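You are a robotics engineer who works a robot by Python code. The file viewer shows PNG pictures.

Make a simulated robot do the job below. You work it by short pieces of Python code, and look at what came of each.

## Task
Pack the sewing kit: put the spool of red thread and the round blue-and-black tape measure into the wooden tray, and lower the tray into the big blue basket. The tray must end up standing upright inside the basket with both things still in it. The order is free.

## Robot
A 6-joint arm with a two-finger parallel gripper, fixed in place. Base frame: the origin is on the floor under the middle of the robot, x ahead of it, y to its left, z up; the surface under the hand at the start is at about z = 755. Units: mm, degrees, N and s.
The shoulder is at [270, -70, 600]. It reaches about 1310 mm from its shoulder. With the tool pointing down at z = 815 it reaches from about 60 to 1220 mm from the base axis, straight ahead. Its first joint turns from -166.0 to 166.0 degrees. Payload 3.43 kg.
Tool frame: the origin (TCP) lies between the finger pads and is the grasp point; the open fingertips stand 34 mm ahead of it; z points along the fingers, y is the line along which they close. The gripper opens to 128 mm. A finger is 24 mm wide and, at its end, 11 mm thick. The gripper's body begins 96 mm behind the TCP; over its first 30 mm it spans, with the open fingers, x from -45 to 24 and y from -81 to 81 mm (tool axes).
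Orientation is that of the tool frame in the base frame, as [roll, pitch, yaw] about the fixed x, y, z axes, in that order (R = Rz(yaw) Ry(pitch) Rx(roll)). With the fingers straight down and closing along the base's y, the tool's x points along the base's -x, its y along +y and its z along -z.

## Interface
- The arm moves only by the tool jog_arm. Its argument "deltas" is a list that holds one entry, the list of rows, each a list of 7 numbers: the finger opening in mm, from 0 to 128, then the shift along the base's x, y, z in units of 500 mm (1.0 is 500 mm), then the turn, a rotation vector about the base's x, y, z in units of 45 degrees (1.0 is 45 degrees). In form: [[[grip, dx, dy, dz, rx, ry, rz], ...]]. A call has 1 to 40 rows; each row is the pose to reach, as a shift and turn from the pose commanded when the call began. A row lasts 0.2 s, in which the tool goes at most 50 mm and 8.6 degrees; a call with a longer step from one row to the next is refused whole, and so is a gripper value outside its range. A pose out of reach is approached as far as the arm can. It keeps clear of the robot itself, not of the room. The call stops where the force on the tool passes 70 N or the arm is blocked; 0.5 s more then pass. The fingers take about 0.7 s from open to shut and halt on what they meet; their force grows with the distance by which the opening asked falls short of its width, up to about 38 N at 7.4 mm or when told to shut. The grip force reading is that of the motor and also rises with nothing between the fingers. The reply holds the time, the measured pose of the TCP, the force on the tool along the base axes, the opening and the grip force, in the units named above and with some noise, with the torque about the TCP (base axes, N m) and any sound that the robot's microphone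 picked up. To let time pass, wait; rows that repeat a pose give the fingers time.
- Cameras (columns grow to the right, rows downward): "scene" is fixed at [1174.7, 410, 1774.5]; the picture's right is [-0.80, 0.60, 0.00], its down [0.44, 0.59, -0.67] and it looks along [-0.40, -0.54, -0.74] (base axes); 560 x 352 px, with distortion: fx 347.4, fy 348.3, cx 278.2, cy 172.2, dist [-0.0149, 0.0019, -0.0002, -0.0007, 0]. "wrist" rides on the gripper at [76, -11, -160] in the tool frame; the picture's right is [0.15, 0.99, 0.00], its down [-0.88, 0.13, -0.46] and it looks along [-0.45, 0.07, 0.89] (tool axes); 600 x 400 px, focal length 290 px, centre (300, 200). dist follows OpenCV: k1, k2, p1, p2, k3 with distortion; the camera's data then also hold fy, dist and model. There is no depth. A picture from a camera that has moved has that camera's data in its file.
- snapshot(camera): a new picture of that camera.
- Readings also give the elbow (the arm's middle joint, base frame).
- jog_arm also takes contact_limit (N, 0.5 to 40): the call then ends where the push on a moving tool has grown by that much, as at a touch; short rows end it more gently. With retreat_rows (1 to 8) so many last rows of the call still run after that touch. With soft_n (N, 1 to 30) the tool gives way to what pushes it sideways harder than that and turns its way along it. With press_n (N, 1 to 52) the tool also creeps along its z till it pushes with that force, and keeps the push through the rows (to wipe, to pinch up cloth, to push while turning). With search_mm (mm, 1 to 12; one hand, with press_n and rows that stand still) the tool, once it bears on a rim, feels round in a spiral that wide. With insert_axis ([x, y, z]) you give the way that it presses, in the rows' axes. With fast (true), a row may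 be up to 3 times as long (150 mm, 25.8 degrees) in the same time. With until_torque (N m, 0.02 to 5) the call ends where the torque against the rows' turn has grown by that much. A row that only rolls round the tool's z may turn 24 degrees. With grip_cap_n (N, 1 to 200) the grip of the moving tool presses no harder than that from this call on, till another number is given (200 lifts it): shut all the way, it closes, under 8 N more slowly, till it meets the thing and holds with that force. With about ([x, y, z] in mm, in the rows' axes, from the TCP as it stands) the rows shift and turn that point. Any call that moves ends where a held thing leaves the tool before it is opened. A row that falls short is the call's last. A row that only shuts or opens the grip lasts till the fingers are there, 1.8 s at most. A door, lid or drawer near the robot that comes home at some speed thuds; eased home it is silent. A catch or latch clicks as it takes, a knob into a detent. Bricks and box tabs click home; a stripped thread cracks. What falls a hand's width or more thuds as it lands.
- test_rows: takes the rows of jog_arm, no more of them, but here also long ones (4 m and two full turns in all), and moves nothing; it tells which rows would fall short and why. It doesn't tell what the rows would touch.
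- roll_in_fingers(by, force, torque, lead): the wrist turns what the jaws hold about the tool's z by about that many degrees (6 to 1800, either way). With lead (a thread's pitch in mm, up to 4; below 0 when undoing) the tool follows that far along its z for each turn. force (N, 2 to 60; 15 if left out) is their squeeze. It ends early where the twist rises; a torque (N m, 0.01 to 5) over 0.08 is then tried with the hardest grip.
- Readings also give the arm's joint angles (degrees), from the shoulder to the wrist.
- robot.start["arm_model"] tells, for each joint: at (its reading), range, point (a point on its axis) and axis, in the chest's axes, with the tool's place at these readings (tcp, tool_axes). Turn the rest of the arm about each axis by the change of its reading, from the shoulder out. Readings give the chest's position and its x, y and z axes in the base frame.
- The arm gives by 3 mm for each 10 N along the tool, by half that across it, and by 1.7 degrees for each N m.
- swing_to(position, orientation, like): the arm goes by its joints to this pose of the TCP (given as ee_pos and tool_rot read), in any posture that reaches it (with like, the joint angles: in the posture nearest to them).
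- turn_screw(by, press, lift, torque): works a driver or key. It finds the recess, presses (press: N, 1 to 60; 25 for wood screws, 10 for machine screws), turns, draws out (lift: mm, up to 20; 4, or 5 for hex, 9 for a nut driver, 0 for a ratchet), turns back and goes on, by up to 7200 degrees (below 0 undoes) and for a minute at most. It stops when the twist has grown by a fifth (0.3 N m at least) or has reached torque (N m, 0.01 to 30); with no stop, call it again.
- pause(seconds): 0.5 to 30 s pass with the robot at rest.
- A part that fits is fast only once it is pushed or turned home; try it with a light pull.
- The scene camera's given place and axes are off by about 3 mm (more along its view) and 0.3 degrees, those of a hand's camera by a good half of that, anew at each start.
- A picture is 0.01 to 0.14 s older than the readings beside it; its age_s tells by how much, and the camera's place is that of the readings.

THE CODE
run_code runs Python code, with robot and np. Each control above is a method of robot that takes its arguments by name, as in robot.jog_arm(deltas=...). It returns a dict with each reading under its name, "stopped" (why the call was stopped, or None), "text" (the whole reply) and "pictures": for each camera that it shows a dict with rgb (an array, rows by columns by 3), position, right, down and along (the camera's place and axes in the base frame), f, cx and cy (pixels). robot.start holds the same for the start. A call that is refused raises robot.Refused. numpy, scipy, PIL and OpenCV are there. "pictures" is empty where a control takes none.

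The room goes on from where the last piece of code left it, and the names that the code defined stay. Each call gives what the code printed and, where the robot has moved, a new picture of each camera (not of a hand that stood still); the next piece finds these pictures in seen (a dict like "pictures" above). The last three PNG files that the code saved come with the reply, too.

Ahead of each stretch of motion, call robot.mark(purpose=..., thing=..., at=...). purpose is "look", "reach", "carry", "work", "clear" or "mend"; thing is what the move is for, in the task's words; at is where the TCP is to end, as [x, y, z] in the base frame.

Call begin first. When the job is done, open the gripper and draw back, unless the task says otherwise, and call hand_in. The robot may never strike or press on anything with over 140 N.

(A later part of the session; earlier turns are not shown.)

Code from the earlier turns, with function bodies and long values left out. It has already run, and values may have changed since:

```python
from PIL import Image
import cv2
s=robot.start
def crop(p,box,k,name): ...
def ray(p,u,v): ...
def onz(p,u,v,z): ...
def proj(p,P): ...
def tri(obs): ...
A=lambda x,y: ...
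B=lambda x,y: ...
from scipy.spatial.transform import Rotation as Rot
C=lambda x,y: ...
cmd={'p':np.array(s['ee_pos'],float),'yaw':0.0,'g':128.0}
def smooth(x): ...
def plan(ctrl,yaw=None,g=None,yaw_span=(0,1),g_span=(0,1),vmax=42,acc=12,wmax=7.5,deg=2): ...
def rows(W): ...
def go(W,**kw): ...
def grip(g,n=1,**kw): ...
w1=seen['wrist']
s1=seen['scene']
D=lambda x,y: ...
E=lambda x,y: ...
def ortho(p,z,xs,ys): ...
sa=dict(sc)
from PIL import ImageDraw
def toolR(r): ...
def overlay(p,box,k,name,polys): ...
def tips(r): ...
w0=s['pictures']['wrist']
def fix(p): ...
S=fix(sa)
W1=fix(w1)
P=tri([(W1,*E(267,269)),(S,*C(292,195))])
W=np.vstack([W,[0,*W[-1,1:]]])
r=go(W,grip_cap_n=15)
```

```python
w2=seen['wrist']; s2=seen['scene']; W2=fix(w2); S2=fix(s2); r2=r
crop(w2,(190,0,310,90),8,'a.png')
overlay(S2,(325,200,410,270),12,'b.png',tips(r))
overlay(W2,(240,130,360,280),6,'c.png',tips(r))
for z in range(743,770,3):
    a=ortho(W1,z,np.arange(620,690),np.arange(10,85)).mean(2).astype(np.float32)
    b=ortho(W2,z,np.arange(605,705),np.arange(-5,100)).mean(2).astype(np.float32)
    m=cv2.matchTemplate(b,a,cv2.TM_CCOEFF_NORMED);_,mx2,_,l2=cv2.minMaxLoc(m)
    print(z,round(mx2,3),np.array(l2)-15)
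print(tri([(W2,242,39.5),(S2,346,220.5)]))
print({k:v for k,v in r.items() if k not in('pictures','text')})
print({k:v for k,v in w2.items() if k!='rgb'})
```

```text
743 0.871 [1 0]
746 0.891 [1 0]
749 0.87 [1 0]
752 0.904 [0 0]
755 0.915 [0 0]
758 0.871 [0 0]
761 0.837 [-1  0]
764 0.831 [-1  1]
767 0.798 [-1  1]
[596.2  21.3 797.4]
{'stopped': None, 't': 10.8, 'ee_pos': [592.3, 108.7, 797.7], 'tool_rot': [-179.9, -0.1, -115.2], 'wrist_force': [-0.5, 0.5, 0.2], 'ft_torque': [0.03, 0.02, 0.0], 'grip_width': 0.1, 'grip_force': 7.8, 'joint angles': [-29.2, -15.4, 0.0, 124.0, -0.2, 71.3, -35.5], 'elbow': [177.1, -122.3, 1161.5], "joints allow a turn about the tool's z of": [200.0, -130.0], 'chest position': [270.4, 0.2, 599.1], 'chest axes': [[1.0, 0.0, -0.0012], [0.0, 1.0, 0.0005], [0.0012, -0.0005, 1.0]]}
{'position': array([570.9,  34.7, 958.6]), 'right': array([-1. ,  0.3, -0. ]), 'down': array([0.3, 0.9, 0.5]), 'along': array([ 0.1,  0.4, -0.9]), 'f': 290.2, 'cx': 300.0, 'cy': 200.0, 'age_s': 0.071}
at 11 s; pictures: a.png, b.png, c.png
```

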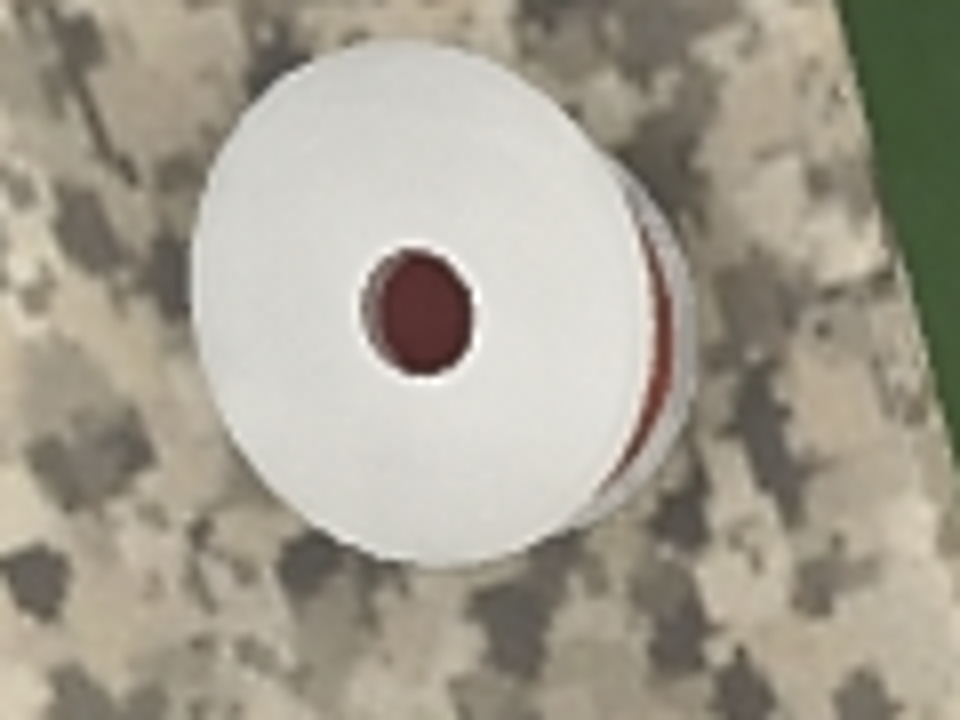

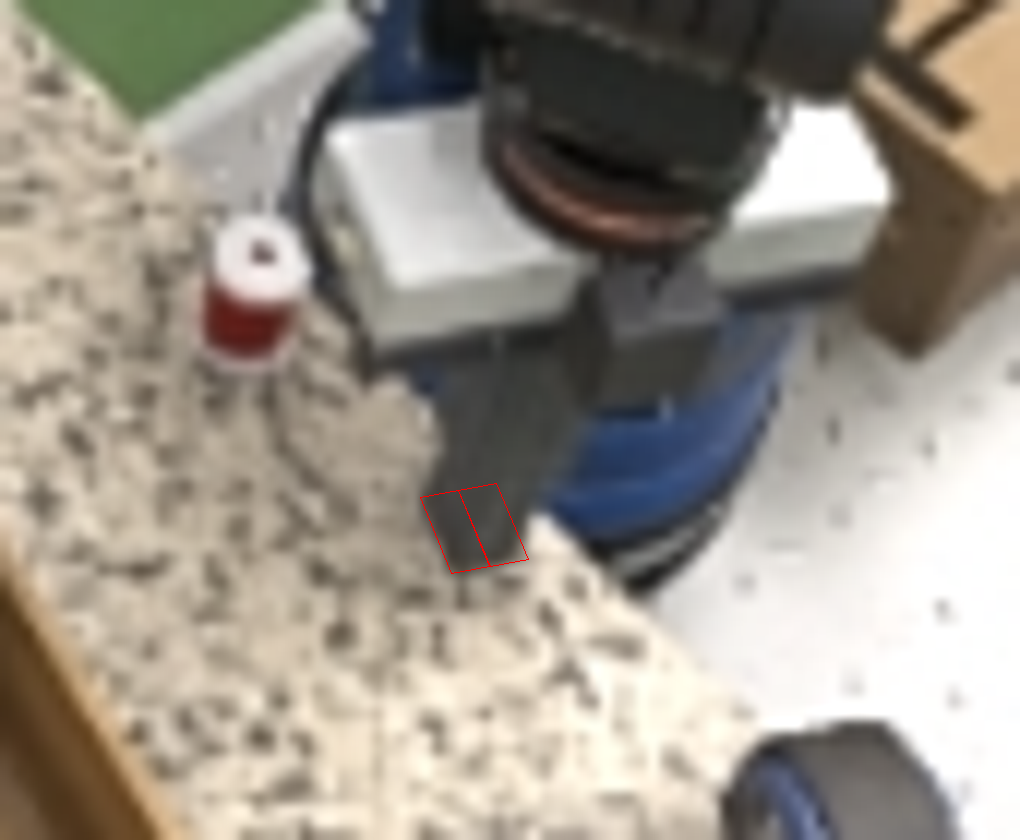

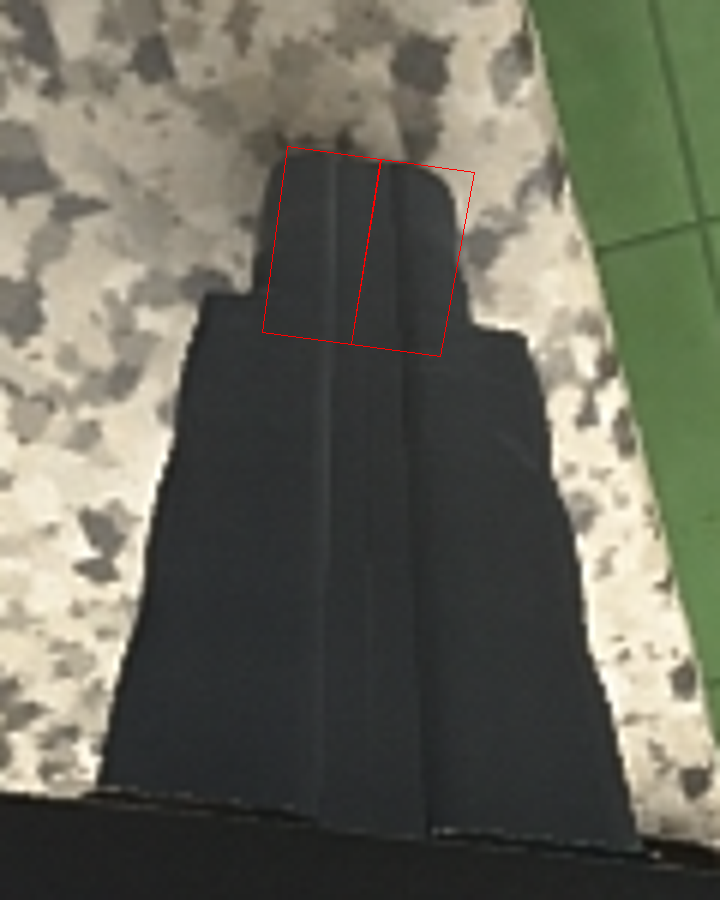

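```python
from scipy.optimize import least_squares
F=lambda x,y:(190+x/8-.5,y/8-.5)
pts=np.array([onz(W2,*F(*q),796.5)[:2] for q in [(400,39),(280,76),(212,170),(192,280),(225,420),(320,530),(450,568),(570,522),(635,410),(646,320),(610,175),(520,76)]])
f=least_squares(lambda x:np.linalg.norm(pts-x[:2],axis=1)-x[2],[596,21,14]);print(f.x,f.fun)
for z in (753,755,757): print(z,np.linalg.norm(onz(W2,*F(696,350),z)[:2]-f.x[:2]),np.linalg.norm(onz(W2,*F(673,350),z)[:2]-f.x[:2]))
def sd(P,c,th,a,b,rr):
    q=(P[:,:2]-c)@np.array([[np.cos(th),-np.sin(th)],[np.sin(th),np.cos(th)]]);d=np.abs(q)-[a-rr,b-rr]
    return np.linalg.norm(np.maximum(d,0),axis=1)+np.minimum(d.max(1),0)-rr
rim=[(60,420),(90,352),(150,308),(300,226),(480,128),(620,55),(700,40),(770,55),(880,115),(1000,190),(1045,255),(1025,315),(900,408),(700,560),(540,685),(420,735),(320,718),(200,598),(100,490)]
flo=[(283,635),(310,597),(400,535),(500,470),(600,406),(660,372),(710,366),(760,383),(825,425)]
out=[(380,830),(470,865),(545,840),(700,722),(860,597)]
def res(x):
    c=x[:2];th=x[2]
    return np.r_[sd(np.array([onz(S,*B(*q),x[3]) for q in rim]),c,th,*x[4:7]),sd(np.array([onz(S,*B(*q),757) for q in flo]),c,th,*x[7:10]),sd(np.array([onz(S,*B(*q),754) for q in out]),c,th,*x[7:10])-3]
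fb=least_squares(res,[770,-300,.13,1020,300,200,80,220,140,60]);print(fb.x,np.degrees(fb.x[2]),fb.fun)
print('camera to rim',sd(np.array([[607,-55.],[596,21]]),fb.x[:2],fb.x[2],*fb.x[4:7]))
```

```text
[596.1  21.2  14. ] [ 0.1  0.2 -0.  -0.2 -0.1  0.   0.1  0.2 -0.2 -0.2 -0.   0.1]
753 13.786495667646108 11.99753056968066
755 13.928022763965675 12.15679985950032
757 14.069644310551595 12.316161677880137
[ 783.5 -287.1    0.1 1023.   289.5  194.9   93.9  234.5  137.5   87.1] 7.300662920046401 [-1.5 -0.8  0.2  0.5  0.6 -1.3 -0.1 -0.6  3.4  1.  -1.9 -0.9 -1.8 -0.3
  2.4  3.5  1.9 -1.8 -2.6 -0.3  1.2  1.8  0.6 -1.5 -0.3  0.8 -3.   0.4
  1.5  1.7 -3.2 -1.1  1.4]
camera to rim [ 57.8 134.6]
at 11 s; pictures: none, as the robot has not moved
```

```python
robot.mark(purpose='mend',thing='spool of red thread',at=[596,21,794])
p0=cmd['p'].copy();p1=np.array([596.5,21,792.5])
W=np.array([[52,*(p0+(p1-p0)*u),65+20*smooth(u/.8+.1)] for u in np.array([2,7,15,26,40,56,70,80,85,86.5])/86.5])
r=go(W)
w3=robot.snapshot(camera='wrist')['pictures']['wrist'];W3=fix(w3)
circ=lambda c,rad,z:[[c[0]+rad*np.cos(a),c[1]+rad*np.sin(a),z] for a in np.linspace(0,6.283,30)]
overlay(W3,(220,120,380,280),6,'a.png',tips(r)+[circ(f.x,14,796.5),circ(f.x,14,755)])
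```

```text
t: 13.1
ee_pos: [596.5, 22.7, 793.4]
tool_rot: [-180.0, 0.2, -95.0]
wrist_force: [-0.5, 0.1, -0.1]
ft_torque: [0.0, -0.02, -0.03]
grip_width: 52.3
grip_force: 0.1
joint angles: [-15.7, -18.6, 0.0, 126.9, 0.1, 71.6, -69.4]
elbow: [137.3, -106.1, 1157.5]
joints allow a turn about the tool's z of: [240.0, -100.0]
chest position: [270.4, 0.1, 599.1]
chest axes: [[1.0, 0.0, -0.0012], [0.0, 1.0, 0.0007], [0.0012, -0.0007, 1.0]]
at 13 s; pictures: scene, wrist, a.png
```

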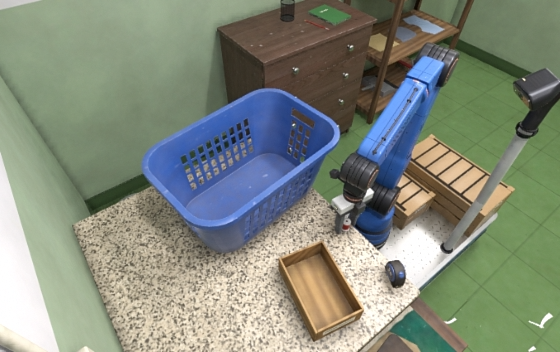

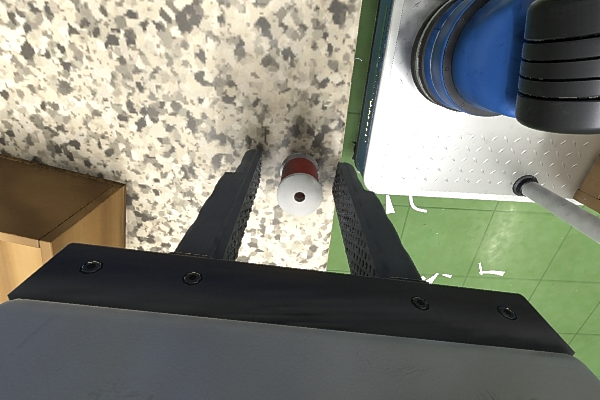

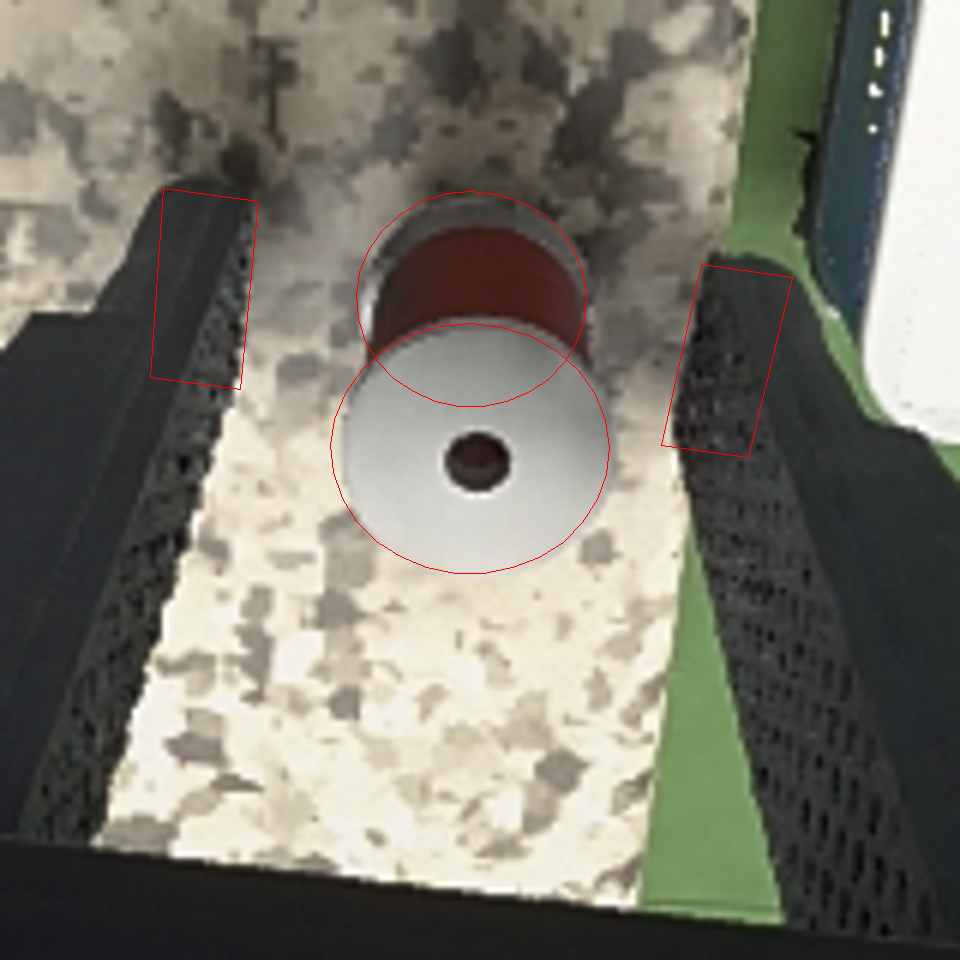

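```python
robot.mark(purpose='reach',thing='spool of red thread',at=[596,21,793])
r=go([[g,596,20,792.5,85] for g in (40,33,29,25)])
```

```text
t: 15.0
ee_pos: [594.0, 20.1, 794.0]
tool_rot: [-180.0, 0.2, -95.0]
wrist_force: [1.3, 0.4, 2.1]
mean force: [-0.06, -0.04, 0.15]
ft_torque: [-0.02, -0.01, -0.03]
grip_width: 27.0
grip_force: 9.0
joint angles: [-15.5, -18.7, 0.0, 126.9, 0.1, 71.7, -69.5]
elbow: [133.7, -108.9, 1157.4]
joints allow a turn about the tool's z of: [240.0, -100.0]
chest position: [270.4, 0.1, 599.1]
chest axes: [[1.0, 0.0, -0.0011], [0.0, 1.0, 0.0007], [0.0011, -0.0007, 1.0]]
at 15 s; pictures: scene, wrist
```

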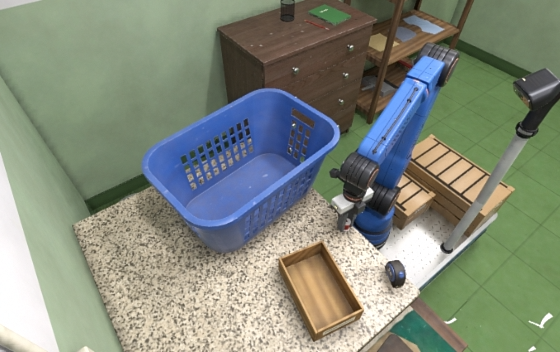

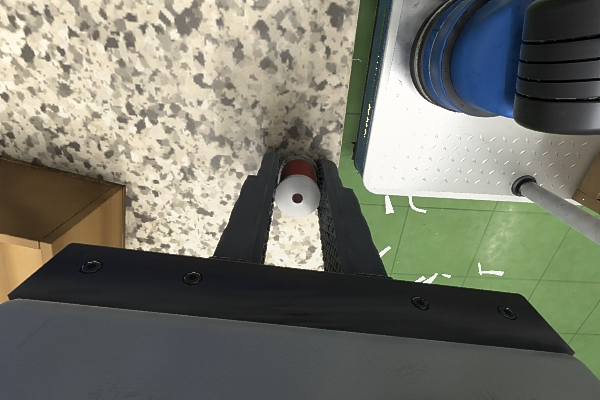

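```python
TC=np.array([onz(S,*A(*q),826.5) for q in [(392,830),(724,660),(436,180),(137,303)]])
tc=TC.mean(0);ul=(TC[0]+TC[1]-TC[2]-TC[3])/2;L=np.linalg.norm(ul);ul/=L;us=np.array([ul[1],-ul[0],0])
print(tc,L,np.degrees(np.arctan2(ul[1],ul[0])),(TC-tc)@us)
loc=lambda P:np.array([(P-tc)@us,(P-tc)@ul])
print('rim',[loc(onz(W1,*D(*q),826.5)) for q in [(512,230),(714,740),(485,267),(688,746),(0,268),(0,905),(0,860)]])
for z in (756,759,762,765): print(z,[loc(onz(W1,*D(*q),z)) for q in [(80,305),(315,735)]],[loc(onz(S,*A(*q),z)) for q in [(420,262),(660,670),(190,362)]])
```

```text
[823.  137.9 826.5] 232.8195735367742 77.01948621562197 [ 73.5 -73.5 -73.1  73.1]
rim [array([ -71.9, -117.2]), array([-72.9, -21.3]), array([ -65.5, -111.8]), array([-67.7, -20.3]), array([   9.6, -116.6]), array([79.1,  8.5]), array([73. , -2.5])]
756 [array([ 74.4, -89.9]), array([73.5, 19.9])] [array([ -71.7, -116. ]), array([-73.3,  90.4]), array([  47.5, -113.5])]
759 [array([ 71.3, -90.8]), array([70.4, 17.9])] [array([ -70.7, -114.6]), array([-72.2,  91.2]), array([  48.2, -112.2])]
762 [array([ 68.1, -91.6]), array([67.2, 15.9])] [array([ -69.6, -113.3]), array([-71.2,  91.9]), array([  48.9, -110.8])]
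765 [array([ 65. , -92.5]), array([64.1, 13.9])] [array([ -68.6, -111.9]), array([-70.2,  92.7]), array([  49.6, -109.5])]
at 15 s; pictures: none, as the robot has not moved
```

```python
q=tc-76*ul
robot.mark(purpose='carry',thing='spool of red thread',at=[float(q[0]),float(q[1]),801])
W=plan([(598,21,900),(q[0],q[1],915),(q[0],q[1],806)],yaw=77,vmax=38,acc=10)
print(W)
r=go(W)
if not r['stopped'] and r['grip_width']>26:
    r=go([[25,q[0],q[1],z,77] for z in (803,801,799)],contact_limit=3)
```

```text
[[ 25.  596.2  20.1 799.2  85. ]
 [ 25.  597.7  20.5 815.3  84.9]
 [ 25.  603.5  21.8 840.4  84.6]
 [ 25.  620.1  25.4 871.1  83.8]
 [ 25.  647.7  31.2 893.5  82.8]
 [ 25.  681.3  38.2 904.8  81.6]
 [ 25.  716.7  45.4 908.   80.4]
 [ 25.  751.7  52.6 902.7  79.2]
 [ 25.  781.7  58.8 884.1  78.2]
 [ 25.  799.2  62.4 854.   77.4]
 [ 25.  804.7  63.6 828.9  77.1]
 [ 25.  805.9  63.8 812.7  77. ]
 [ 25.  806.   63.8 806.   77. ]]
t: 18.1
ee_pos: [805.7, 65.1, 806.9]
tool_rot: [179.7, -0.1, -102.7]
wrist_force: [-0.3, 1.1, 0.0]
ft_torque: [-0.02, 0.02, -0.01]
grip_width: 27.0
grip_force: 9.3
joint angles: [-14.2, 2.9, 0.0, 105.2, 0.1, 72.0, -63.1]
elbow: [342.9, -51.3, 1166.9]
joints allow a turn about the tool's z of: [230.0, -110.0]
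chest position: [270.7, 0.3, 599.0]
chest axes: [[1.0, 0.0, -0.0016], [0.0, 1.0, 0.0004], [0.0016, -0.0004, 1.0]]
t: 19.0
ee_pos: [805.9, 64.9, 800.4]
tool_rot: [179.7, -0.1, -102.7]
wrist_force: [0.5, -0.7, 0.3]
ft_torque: [0.0, 0.01, -0.02]
grip_width: 27.0
grip_force: 9.1
joint angles: [-14.1, 3.0, 0.0, 105.9, 0.1, 71.3, -63.1]
elbow: [343.7, -51.7, 1171.6]
joints allow a turn about the tool's z of: [230.0, -110.0]
chest position: [270.6, 0.3, 599.0]
chest axes: [[1.0, 0.0, -0.0016], [0.0, 1.0, 0.0004], [0.0016, -0.0004, 1.0]]
at 19 s; pictures: scene, wrist
```

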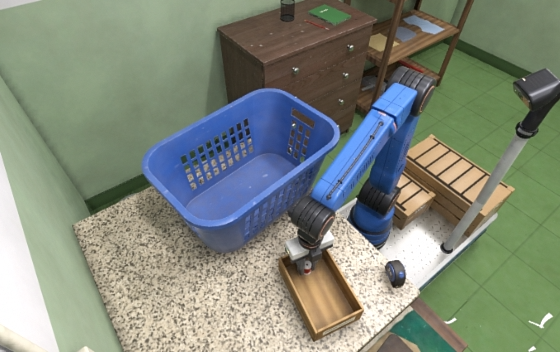

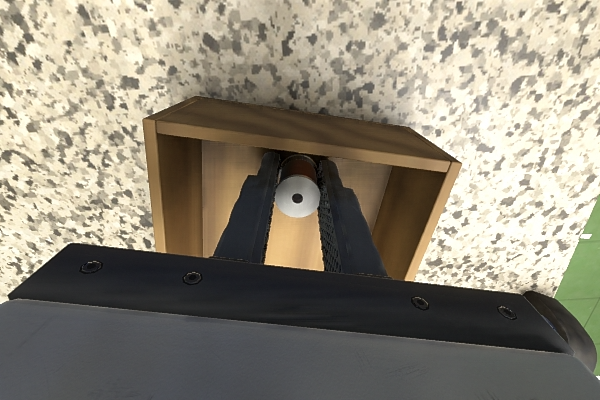

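```python
w4=seen['wrist'];W4=fix(w4)
crop(w4,(130,80,480,300),4,'a.png')
print('rim',[loc(onz(W4,*q,826.5)) for q in [(142.5,119),(461,163),(157,133.5),(446,172.5)]])
for z in (756,759,762): print(z,[loc(onz(W4,*q,z)) for q in [(202,142),(202,250),(391.5,169),(374,228)]])
for z in (751,754,757): print(z,[loc(onz(W4,*q,z)) for q in [(196,96),(409,127)]])
```

```text
rim [array([  75.8, -115. ]), array([ -74.7, -116.3]), array([  69.8, -109.2]), array([ -69.4, -110.5])]
756 [array([ 69.7, -85. ]), array([69.8, 11. ]), array([-70.4, -85.2]), array([-71.3, -32.5])]
759 [array([ 68.8, -86. ]), array([68.9,  8.6]), array([-69.2, -86.1]), array([-70.1, -34.3])]
762 [array([ 68., -87.]), array([68. ,  6.2]), array([-68. , -87.1]), array([-68.9, -36.1])]
751 [array([  75.1, -115.1]), array([ -75.4, -116.4])]
754 [array([  74.2, -115.6]), array([ -74.1, -116.9])]
757 [array([  73.3, -116.1]), array([ -72.9, -117.4])]
at 19 s; pictures: a.png
```

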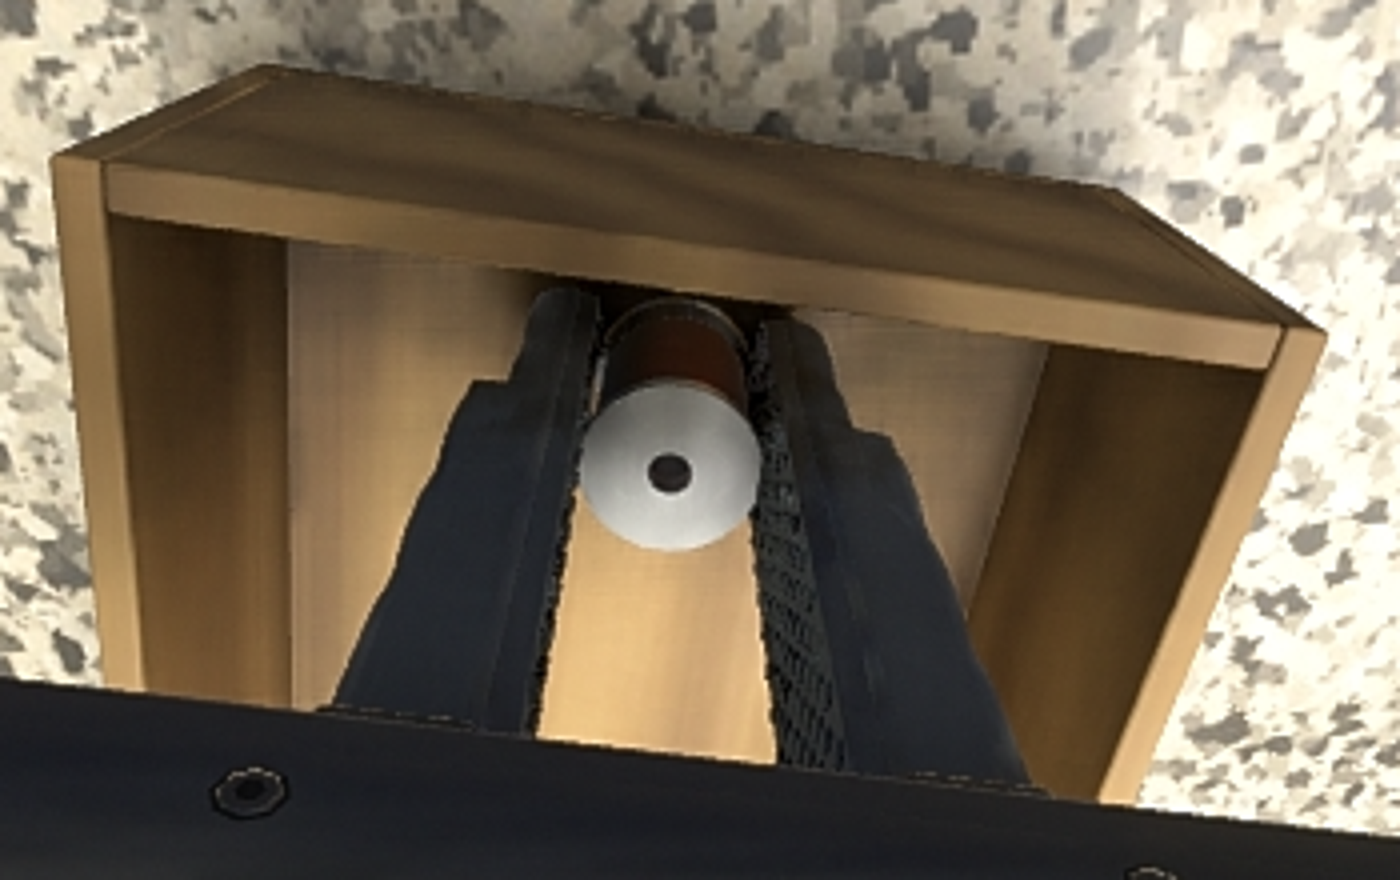

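```python
tp=onz(S,*A(950,410),787);print(tp)
robot.mark(purpose='clear',thing='spool of red thread',at=[float(q[0]),float(q[1]),880])
r=go([[29,q[0],q[1],798,77],[48,q[0],q[1],798,77]])
robot.mark(purpose='reach',thing='tape measure',at=[601,241,797])
W=plan([(q[0],q[1],925),(601,241,950),(601,241,880)],yaw=64,g=72,yaw_span=(.2,.9),g_span=(.3,.6))
print(W)
r=go(W)
```

```text
[604.  243.6 787. ]
t: 19.9
ee_pos: [804.3, 64.6, 800.2]
tool_rot: [-179.9, -0.2, -102.8]
wrist_force: [1.3, 0.0, -0.9]
ft_torque: [-0.01, 0.01, -0.04]
grip_width: 48.2
grip_force: 0.0
joint angles: [-14.3, 2.9, 0.0, 106.1, -0.3, 70.9, -62.8]
elbow: [339.4, -51.7, 1167.9]
joints allow a turn about the tool's z of: [230.0, -110.0]
chest position: [270.6, 0.3, 599.0]
chest axes: [[1.0, 0.0, -0.0016], [0.0, 1.0, 0.0004], [0.0016, -0.0004, 1.0]]
[[ 48.  805.9  63.9 805.8  77. ]
 [ 48.  804.7  64.9 824.6  77. ]
 [ 48.  799.7  69.2 853.8  77. ]
 [ 48.  785.9  81.2 887.9  76.8]
 [ 51.9 764.  100.1 913.6  75.5]
 [ 60.  737.2 123.3 929.2  73.2]
 [ 68.  708.4 148.2 936.8  70.5]
 [ 72.  679.  173.6 939.3  67.8]
 [ 72.  649.7 198.9 937.3  65.5]
 [ 72.  621.6 223.2 926.2  64.2]
 [ 72.  605.5 237.1 905.7  64. ]
 [ 72.  601.3 240.7 887.8  64. ]
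 [ 72.  601.  241.  880.   64. ]]
t: 22.9
ee_pos: [599.5, 239.3, 881.1]
tool_rot: [179.9, 0.1, -116.1]
wrist_force: [-0.6, -0.8, 0.2]
ft_torque: [-0.02, 0.0, 0.0]
grip_width: 72.0
grip_force: 0.0
joint angles: [-43.3, -8.2, 0.0, 107.9, 0.0, 80.2, -20.6]
elbow: [241.8, -95.8, 1174.6]
joints allow a turn about the tool's z of: [190.0, -150.0]
chest position: [269.8, 0.3, 598.0]
chest axes: [[1.0, 0.0, -0.0013], [0.0, 1.0, 0.0002], [0.0013, -0.0002, 1.0]]
at 23 s; pictures: scene, wrist
```

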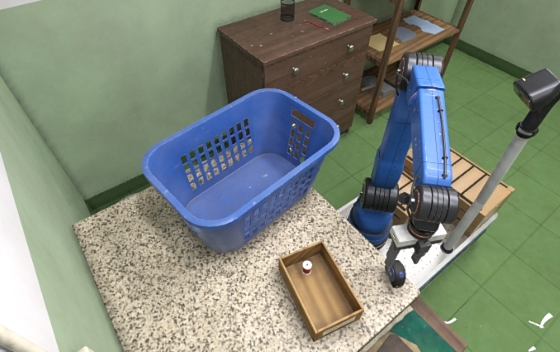

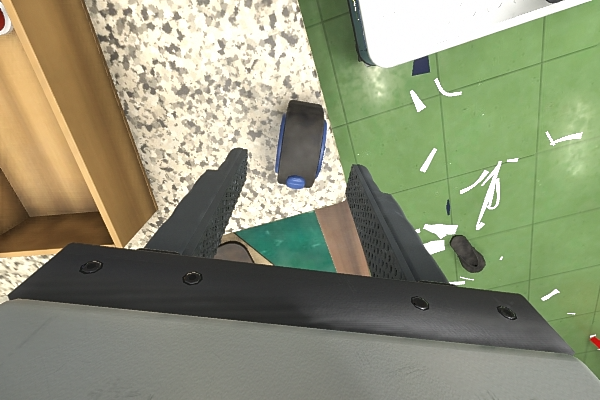

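```python
w5=seen['wrist'];W5=fix(w5)
def tape_model(c,yaw,R=35,h=15,R2=25,h2=19):
    a=np.radians(yaw);u=np.array([np.cos(a),np.sin(a),0]);n=np.array([u[1],-u[0],0]);z=np.array([0,0,1.])
    return [[np.array(c)+sg*hh*n+rr*(np.cos(t)*u+np.sin(t)*z) for t in np.linspace(0,6.283,40)] for sg in(1,-1) for rr,hh in((R,h),(R2,h2))]
print(tri([(W5,295.5,182.5),(S,*C(790,695))]))
m=tape_model([601,240,789],64)
overlay(W5,(255,85,350,205),8,'a.png',m)
overlay(S,(375,250,420,295),18,'b.png',m)
overlay(W1,(295,215,365,290),10,'c.png',m)
```

```text
[609.8 260.5 815.5]
at 23 s; pictures: a.png, b.png, c.png
```

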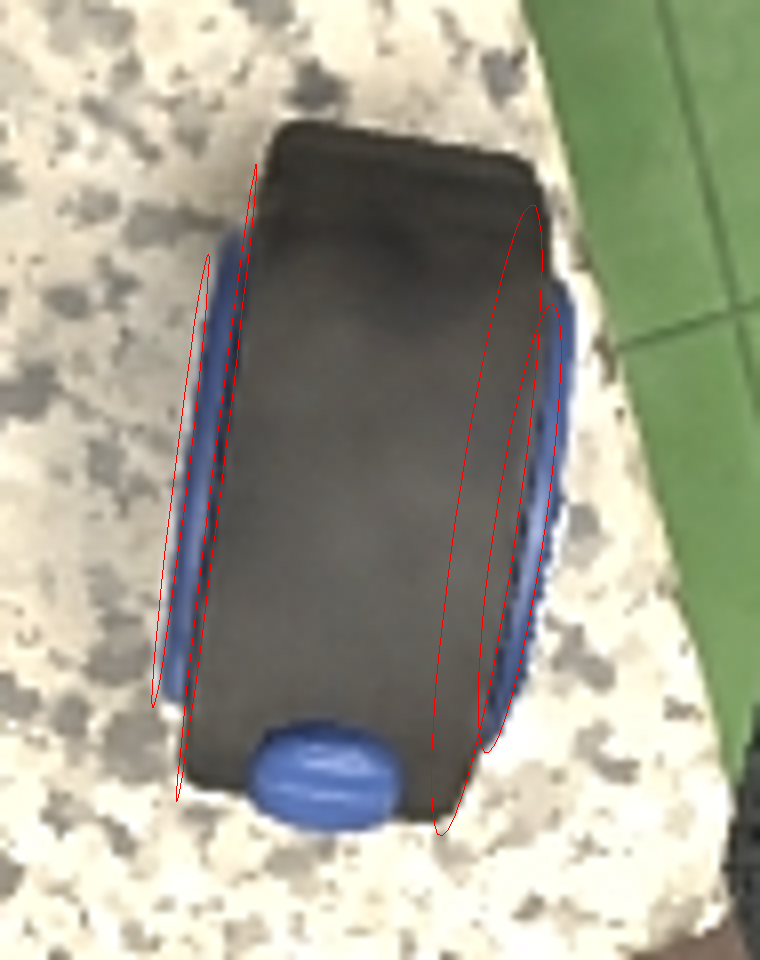

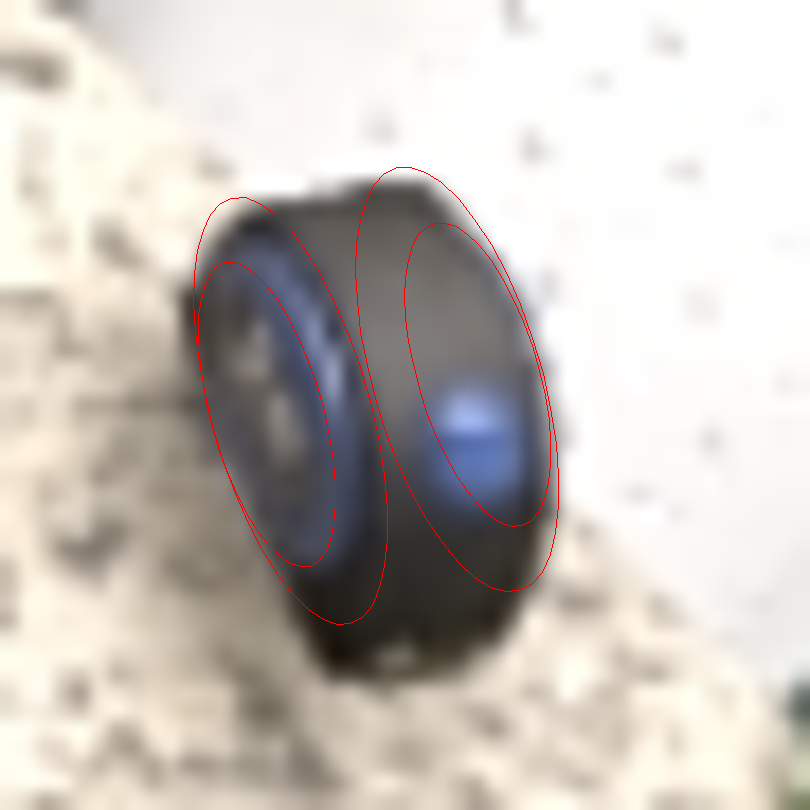

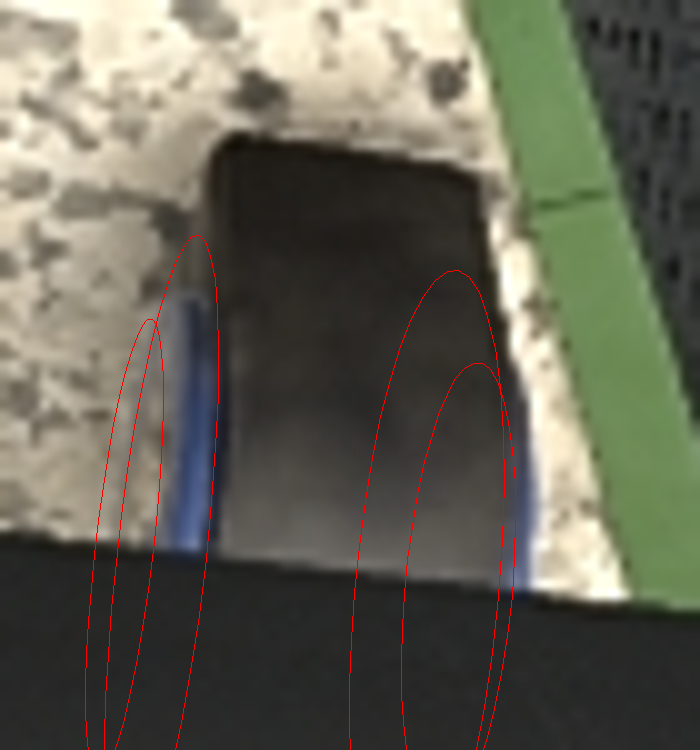

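```python
robot.mark(purpose='reach',thing='tape measure',at=[599,239,798])
W=plan([(599.5,239.5,850),(599.5,239.5,797)],g=56,g_span=(.3,.9),vmax=30,acc=9)
W=np.vstack([W]+[[g,*W[-1,1:]] for g in (45,39,32)])
r=go(W,grip_cap_n=200)
```

```text
t: 25.9
ee_pos: [598.2, 241.0, 799.3]
tool_rot: [-180.0, 0.0, -116.1]
wrist_force: [-0.3, -0.8, 1.9]
mean force: [0.16, -0.13, 0.34]
ft_torque: [0.02, 0.06, -0.02]
grip_width: 32.2
grip_force: 1.0
joint angles: [-43.6, -6.9, 0.0, 116.5, 0.0, 70.3, -20.4]
elbow: [253.0, -87.1, 1173.1]
joints allow a turn about the tool's z of: [190.0, -150.0]
chest position: [269.8, 0.3, 598.0]
chest axes: [[1.0, 0.0, -0.0013], [0.0, 1.0, 0.0002], [0.0013, -0.0002, 1.0]]
at 26 s; pictures: scene, wrist
```

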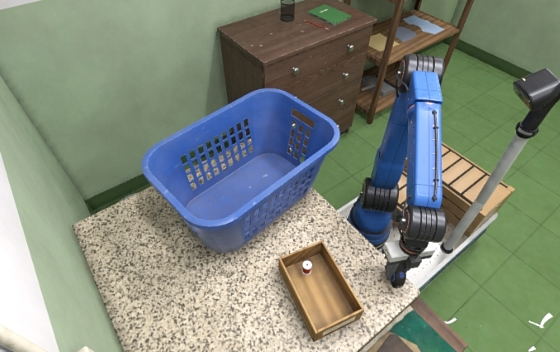

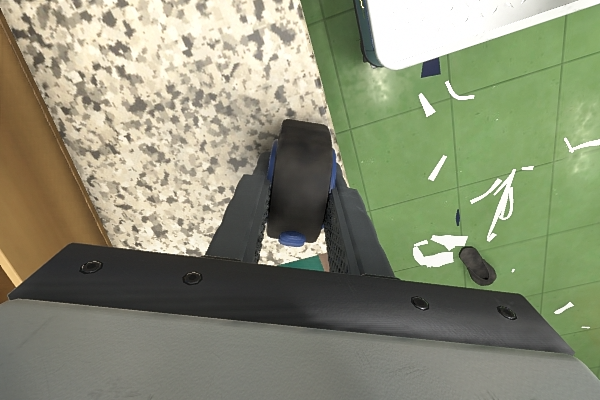

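```python
r=grip(25,2)
q2=tc+8*ul+2*us
if r['grip_force']>15 and r['grip_width']>28:
    robot.mark(purpose='carry',thing='tape measure',at=[float(q2[0]),float(q2[1]),805])
    W=plan([(601,239,910),(q2[0],q2[1],925),(q2[0],q2[1],809)],yaw=77,yaw_span=(.1,.8),vmax=38,acc=10)
    print(W)
    r=go(W)
    if not r['stopped'] and r['grip_width']>28:
        r=go([[25,q2[0],q2[1],z,77] for z in (805,803,801.5,800)],contact_limit=3)
```

```text
t: 26.9
ee_pos: [598.3, 240.5, 799.6]
tool_rot: [179.6, 0.0, -116.1]
wrist_force: [-0.7, 0.2, 1.8]
mean force: [-0.68, 0.21, 1.47]
ft_torque: [0.04, 0.05, 0.01]
grip_width: 31.7
grip_force: 36.4
joint angles: [-43.3, -6.8, 0.0, 116.4, 0.3, 70.5, -20.7]
elbow: [253.0, -87.1, 1173.1]
joints allow a turn about the tool's z of: [190.0, -150.0]
chest position: [269.7, 0.3, 598.1]
chest axes: [[1.0, 0.0, -0.0013], [0.0, 1.0, 0.0002], [0.0013, -0.0002, 1.0]]
[[ 25.  599.7 239.4 803.7  64. ]
 [ 25.  601.1 238.9 819.8  64. ]
 [ 25.  606.5 236.6 844.8  64.1]
 [ 25.  622.1 230.2 875.6  65. ]
 [ 25.  647.6 219.6 898.8  66.9]
 [ 25.  678.7 206.7 911.9  69.3]
 [ 25.  711.8 193.  917.3  71.9]
 [ 25.  745.2 179.1 917.   74.3]
 [ 25.  777.6 165.7 908.3  76.1]
 [ 25.  804.6 154.4 887.5  77. ]
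 [ 25.  820.5 147.9 857.   77. ]
 [ 25.  825.6 145.7 831.8  77. ]
 [ 25.  826.7 145.3 815.7  77. ]
 [ 25.  826.8 145.2 809.   77. ]]
t: 30.1
ee_pos: [826.7, 143.8, 808.7]
tool_rot: [179.9, -0.2, -103.3]
wrist_force: [-0.4, -0.8, -2.2]
ft_torque: [0.01, 0.01, 0.0]
grip_width: 31.7
grip_force: 36.5
joint angles: [-21.2, 7.1, 0.0, 99.8, -0.1, 73.2, -55.5]
elbow: [379.6, -30.4, 1160.0]
joints allow a turn about the tool's z of: [220.0, -110.0]
chest position: [270.0, 0.3, 597.9]
chest axes: [[1.0, 0.0, -0.0017], [0.0, 1.0, 0.0001], [0.0017, -0.0001, 1.0]]
STOPPED stopped in row 4: the force on the tool changed by as much as was asked; the commanded pose now lies on the row's line, as far along as the tool got
t: 31.6
ee_pos: [825.8, 145.1, 804.1]
tool_rot: [179.9, -0.2, -103.3]
wrist_force: [-0.4, -0.8, -0.4]
ft_torque: [0.15, 0.03, -0.01]
grip_width: 31.7
grip_force: 37.1
joint angles: [-21.2, 7.2, 0.0, 100.4, 0.0, 72.5, -55.5]
elbow: [379.6, -30.5, 1162.7]
joints allow a turn about the tool's z of: [220.0, -110.0]
chest position: [270.0, 0.3, 597.9]
chest axes: [[1.0, 0.0, -0.0017], [0.0, 1.0, 0.0001], [0.0017, -0.0001, 1.0]]
stopped in row 4: the force on the tool changed by as much as was asked; the commanded pose now lies on the row's line, as far along as the tool got
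at 32 s; pictures: scene, wrist
```

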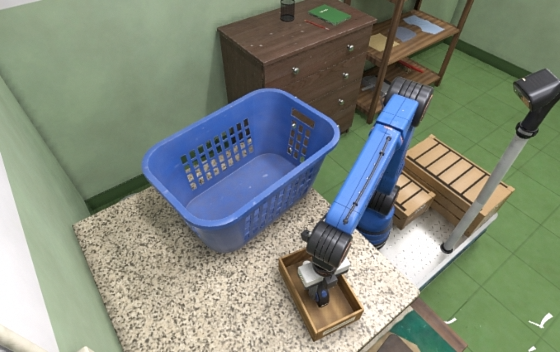

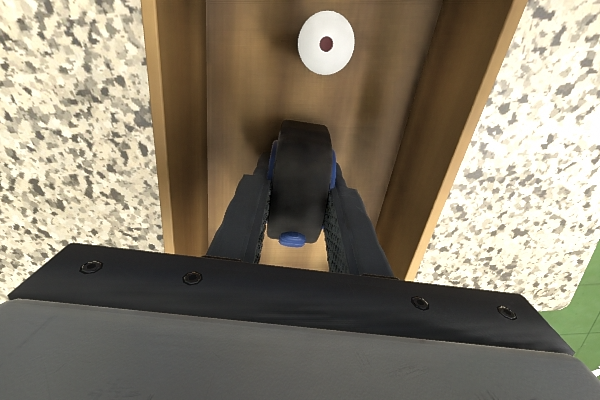

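```python
W6=fix(seen['wrist'])
print([loc(onz(W6,*k,827)) for k in [(527,0),(514,0),(414,280),(406,280),(141,0),(156,0),(165,250),(174,250)]])
cmd.update(p=np.array([q2[0],q2[1],802.5]),yaw=77)
robot.mark(purpose='clear',thing='tape measure',at=[float(q2[0]),float(q2[1]),875])
r=go([[g,*cmd['p'],77] for g in (35,50)])
gp=tc-71.5*us+1*ul
robot.mark(purpose='reach',thing='wooden tray',at=[float(gp[0]),float(gp[1]),804])
W=plan([(q2[0],q2[1],845),(q2[0],q2[1],890),(gp[0],gp[1],890),(gp[0],gp[1],850),(gp[0],gp[1],803)],g=34,g_span=(.35,.55),vmax=26,acc=9)
print(W)
r=go(W)
```

```text
[array([-75., -99.]), array([-69.9, -98.3]), array([-77. ,  46.8]), array([-72.1,  47.5]), array([ 75.8, -77.5]), array([ 70. , -78.3]), array([74.6, 44.9]), array([69.3, 44.2])]
t: 32.4
ee_pos: [825.8, 145.6, 804.4]
tool_rot: [179.7, 0.0, -102.6]
wrist_force: [0.6, 0.2, 0.2]
mean force: [0.17, -0.11, -0.83]
ft_torque: [0.0, 0.0, -0.04]
grip_width: 49.6
grip_force: 0.1
joint angles: [-21.2, 7.2, 0.0, 100.3, 0.1, 72.6, -56.1]
elbow: [379.6, -30.5, 1162.7]
joints allow a turn about the tool's z of: [220.0, -110.0]
chest position: [270.0, 0.3, 597.9]
chest axes: [[1.0, 0.0, -0.0016], [0.0, 1.0, 0.0002], [0.0016, -0.0002, 1.0]]
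[[ 50.  826.8 145.2 808.3  77. ]
 [ 50.  826.8 145.2 822.4  77. ]
 [ 50.  826.8 145.2 844.7  77. ]
 [ 50.  826.8 145.2 868.6  77. ]
 [ 46.4 813.4 147.  886.5  77. ]
 [ 38.  790.1 150.1 890.   77. ]
 [ 34.  766.7 153.2 886.8  77. ]
 [ 34.  753.6 154.9 869.1  77. ]
 [ 34.  753.6 154.9 845.2  77. ]
 [ 34.  753.6 154.9 822.9  77. ]
 [ 34.  753.6 154.9 808.8  77. ]
 [ 34.  753.6 154.9 803.   77. ]]
t: 35.1
ee_pos: [752.7, 156.6, 803.3]
tool_rot: [179.7, 0.0, -102.7]
wrist_force: [0.1, -0.4, -0.1]
ft_torque: [0.05, 0.01, -0.03]
grip_width: 33.7
grip_force: 0.0
joint angles: [-25.2, 1.2, 0.0, 107.5, 0.1, 71.4, -52.1]
elbow: [321.1, -47.1, 1170.7]
joints allow a turn about the tool's z of: [220.0, -120.0]
chest position: [269.9, 0.3, 598.0]
chest axes: [[1.0, 0.0, -0.0015], [0.0, 1.0, 0.0002], [0.0015, -0.0002, 1.0]]
at 35 s; pictures: scene, wrist
```

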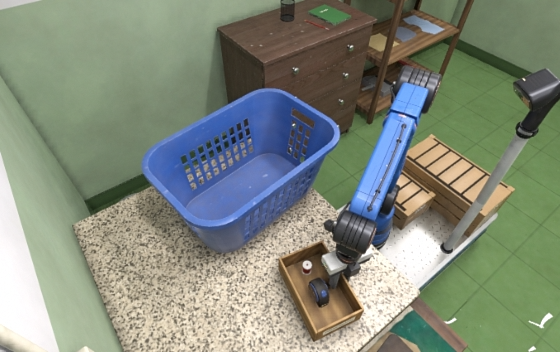

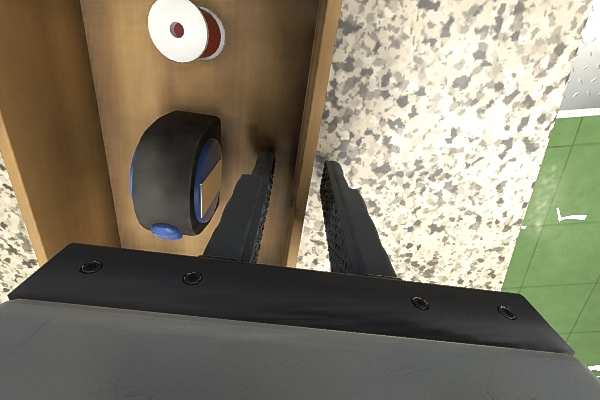

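```python
r=go([[g,*cmd['p'],77] for g in (20,12,0,0)])
w7=robot.snapshot(camera='wrist')['pictures']['wrist']
bth=fb.x[2];bx=np.array([np.cos(bth),np.sin(bth)]);by=np.array([-bx[1],bx[0]]);tg=fb.x[:2]+48*by
if r['grip_width']>2 and r['grip_force']>25:
    robot.mark(purpose='carry',thing='wooden tray',at=[float(tg[0]),float(tg[1]),807])
    r=go(plan([(gp[0],gp[1],860)],vmax=20,acc=6))
```

```text
t: 36.7
ee_pos: [753.6, 157.6, 804.6]
tool_rot: [-180.0, 0.0, -102.8]
wrist_force: [1.6, -1.3, 0.2]
mean force: [-0.02, -0.31, 0.74]
ft_torque: [0.4, 0.23, -0.14]
grip_width: 5.7
grip_force: 37.8
joint angles: [-25.3, 1.1, 0.0, 107.6, -0.1, 71.2, -51.9]
elbow: [321.7, -46.4, 1172.1]
joints allow a turn about the tool's z of: [220.0, -120.0]
chest position: [269.9, 0.2, 598.0]
chest axes: [[1.0, 0.0, -0.0015], [0.0, 1.0, 0.0003], [0.0015, -0.0003, 1.0]]
t: 38.5
ee_pos: [754.7, 155.6, 860.9]
tool_rot: [179.7, -0.1, -102.8]
wrist_force: [0.7, -0.9, -5.2]
ft_torque: [0.1, 0.4, -0.01]
grip_width: 5.7
grip_force: 37.6
joint angles: [-25.2, 0.3, 0.0, 101.7, 0.0, 78.3, -52.1]
elbow: [310.7, -53.5, 1171.3]
joints allow a turn about the tool's z of: [220.0, -120.0]
chest position: [270.0, 0.3, 597.9]
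chest axes: [[1.0, 0.0, -0.0017], [0.0, 1.0, 0.0002], [0.0017, -0.0002, 1.0]]
at 38 s; pictures: scene, wrist
```

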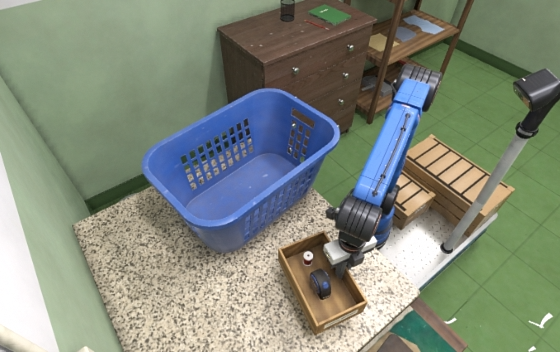

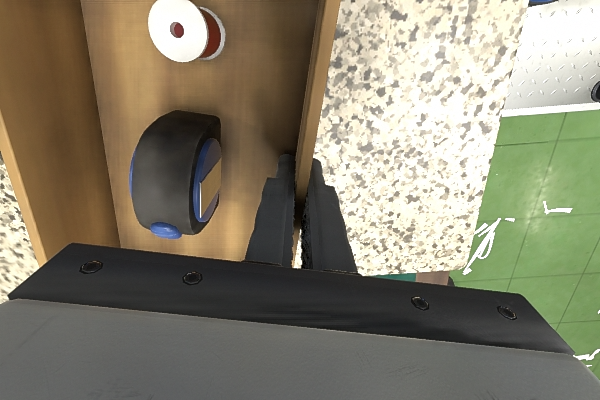

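```python
W=plan([(gp[0],gp[1],1020),(gp[0]+3,gp[1]-40,1130),(tg[0],tg[1],1135),(tg[0],tg[1],1020),(tg[0],tg[1],830)],yaw=7.3,yaw_span=(.18,.62),vmax=36,acc=8,wmax=6.5)
def clear(w):
    a=np.radians(w[4]);ex=np.array([np.cos(a),np.sin(a)]);ey=np.array([-ex[1],ex[0]])
    P=np.array([w[1:3]+i*ex+j*ey for i in np.linspace(-118,118,25) for j in np.linspace(-147,3,16)])
    z=w[3]-52;dr=sd(P,fb.x[:2],bth,*fb.x[4:7])
    rimd=np.hypot(np.maximum(np.abs(dr+8)-8,0),max(z-1023,0)).min()
    if z<1023 and dr.max()<0:
        u=(z-757)/266;return -sd(P,fb.x[:2],bth,*((1-u)*fb.x[7:10]+u*(fb.x[4:7]-16))).max()
    return rimd
print(np.c_[W,[clear(w) for w in W]],len(W))
print(robot.test_rows(deltas=rows(W))['text'])
```

```text
[[   0.   753.6  154.9  865.5   77.    85.7]
 [   0.   753.6  154.8  878.9   77.    85.6]
 [   0.   753.6  154.6  900.1   77.    85.4]
 [   0.   753.7  153.8  929.2   77.    84.6]
 [   0.   753.8  152.1  964.6   77.    82.9]
 [   0.   754.   149.3  999.9   77.    80.1]
 [   0.   754.4  144.7 1035.    76.6   74.8]
 [   0.   755.   136.8 1069.5   73.5   61.9]
 [   0.   756.3  117.  1097.8   67.8   41.3]
 [   0.   757.9   90.3 1112.    61.4   37. ]
 [   0.   759.4   65.1 1119.7   55.    44.7]
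 [   0.   760.9   41.1 1124.6   48.7   49.6]
 [   0.   762.3   17.6 1127.8   42.3   52.8]
 [   0.   763.7   -6.1 1130.1   35.9   55.1]
 [   0.   765.1  -30.5 1131.6   29.5   56.6]
 [   0.   766.7  -56.8 1132.4   23.1   57.4]
 [   0.   768.4  -86.9 1132.5   16.7   57.5]
 [   0.   770.5 -122.  1131.4   11.    56.4]
 [   0.   772.5 -157.2 1128.     7.8   69.3]
 [   0.   774.6 -191.8 1121.     7.3   92.5]
 [   0.   776.4 -223.8 1106.4    7.3  100.7]
 [   0.   777.4 -239.5 1076.3    7.3   79.9]
 [   0.   777.4 -239.5 1040.9    7.3   74.6]
 [   0.   777.4 -239.5 1005.5    7.3   69.1]
 [   0.   777.4 -239.5  970.1    7.3   63.6]
 [   0.   777.4 -239.5  934.7    7.3   58.1]
 [   0.   777.4 -239.5  899.3    7.3   52.5]
 [   0.   777.4 -239.5  870.1    7.3   48. ]
 [   0.   777.4 -239.5  848.9    7.3   44.7]
 [   0.   777.4 -239.5  835.5    7.3   42.6]
 [   0.   777.4 -239.5  830.     7.3   41.8]] 31
every row is in reach
at 38 s; pictures: scene, wrist
```

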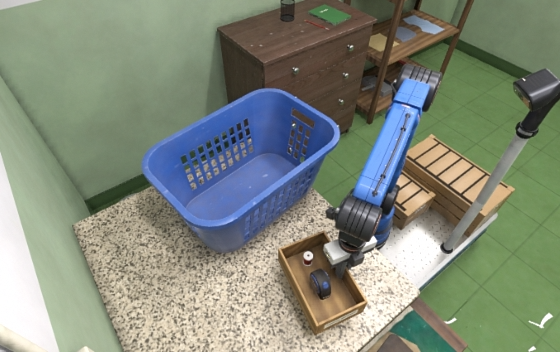

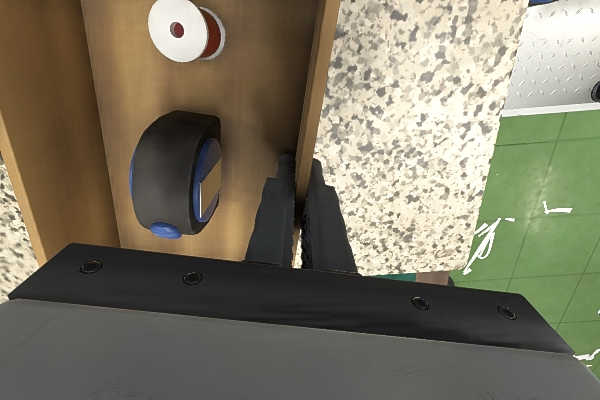

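```python
W=plan([(gp[0],gp[1],1020),(gp[0]+3,gp[1]-35,1132),(tg[0],tg[1],1135),(tg[0],tg[1],1020),(tg[0],tg[1],820)],yaw=7.3,yaw_span=(.18,.62),vmax=34,acc=7,wmax=6.2)
r=go(W)
if not r['stopped'] and r['wrist_force'][2]<-2.5:
    r=go([[0,tg[0],tg[1],z,7.3] for z in (815,811,808,806,804,802,800)],contact_limit=5)
```

```text
t: 45.3
ee_pos: [776.7, -238.3, 822.4]
tool_rot: [179.4, 0.3, -172.7]
wrist_force: [-0.4, -0.2, -5.4]
ft_torque: [0.39, 0.02, 0.02]
grip_width: 5.7
grip_force: 38.1
joint angles: [18.7, 0.6, 0.0, 106.1, 0.7, 73.1, -26.2]
elbow: [320.5, -86.0, 1172.4]
joints allow a turn about the tool's z of: [190.0, -140.0]
chest position: [271.0, -0.3, 598.1]
chest axes: [[1.0, 0.0, -0.0017], [0.0, 1.0, 0.0012], [0.0017, -0.0012, 1.0]]
STOPPED stopped in row 5: the force on the tool changed by as much as was asked; the commanded pose now lies on the row's line, as far along as the tool got
t: 46.9
ee_pos: [775.7, -238.1, 808.3]
tool_rot: [-180.0, 0.1, -172.7]
wrist_force: [0.1, 0.1, -5.2]
ft_torque: [0.34, 0.01, 0.04]
grip_width: 5.7
grip_force: 38.0
joint angles: [18.3, 0.9, 0.0, 107.2, -0.1, 71.7, -25.6]
elbow: [320.2, -85.7, 1171.9]
joints allow a turn about the tool's z of: [190.0, -140.0]
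chest position: [271.0, -0.3, 598.1]
chest axes: [[1.0, 0.0, -0.0017], [0.0, 1.0, 0.0012], [0.0017, -0.0012, 1.0]]
stopped in row 5: the force on the tool changed by as much as was asked; the commanded pose now lies on the row's line, as far along as the tool got
at 47 s; pictures: scene, wrist
```

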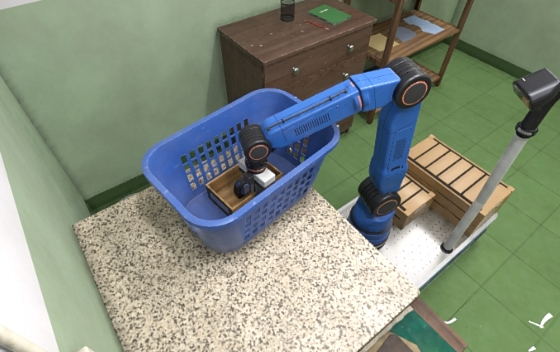

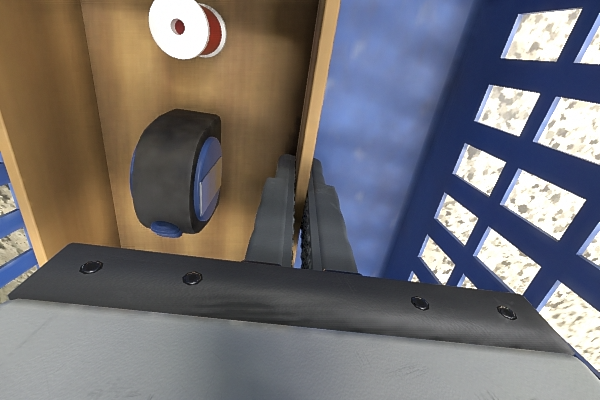

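```python
r=go([[0,*(cmd['p']-[0,0,2.2]),cmd['yaw']]])
```

```text
t: 47.4
ee_pos: [776.0, -238.9, 808.5]
tool_rot: [-180.0, 0.2, -172.7]
wrist_force: [-0.4, -0.2, -1.4]
ft_torque: [0.44, -0.46, 0.11]
grip_width: 5.8
grip_force: 37.5
joint angles: [18.4, 0.9, 0.0, 107.2, 0.0, 71.5, -25.6]
elbow: [320.2, -85.7, 1171.9]
joints allow a turn about the tool's z of: [190.0, -140.0]
chest position: [270.9, -0.3, 598.2]
chest axes: [[1.0, 0.0, -0.0015], [0.0, 1.0, 0.0011], [0.0015, -0.0011, 1.0]]
at 47 s; pictures: scene, wrist
```

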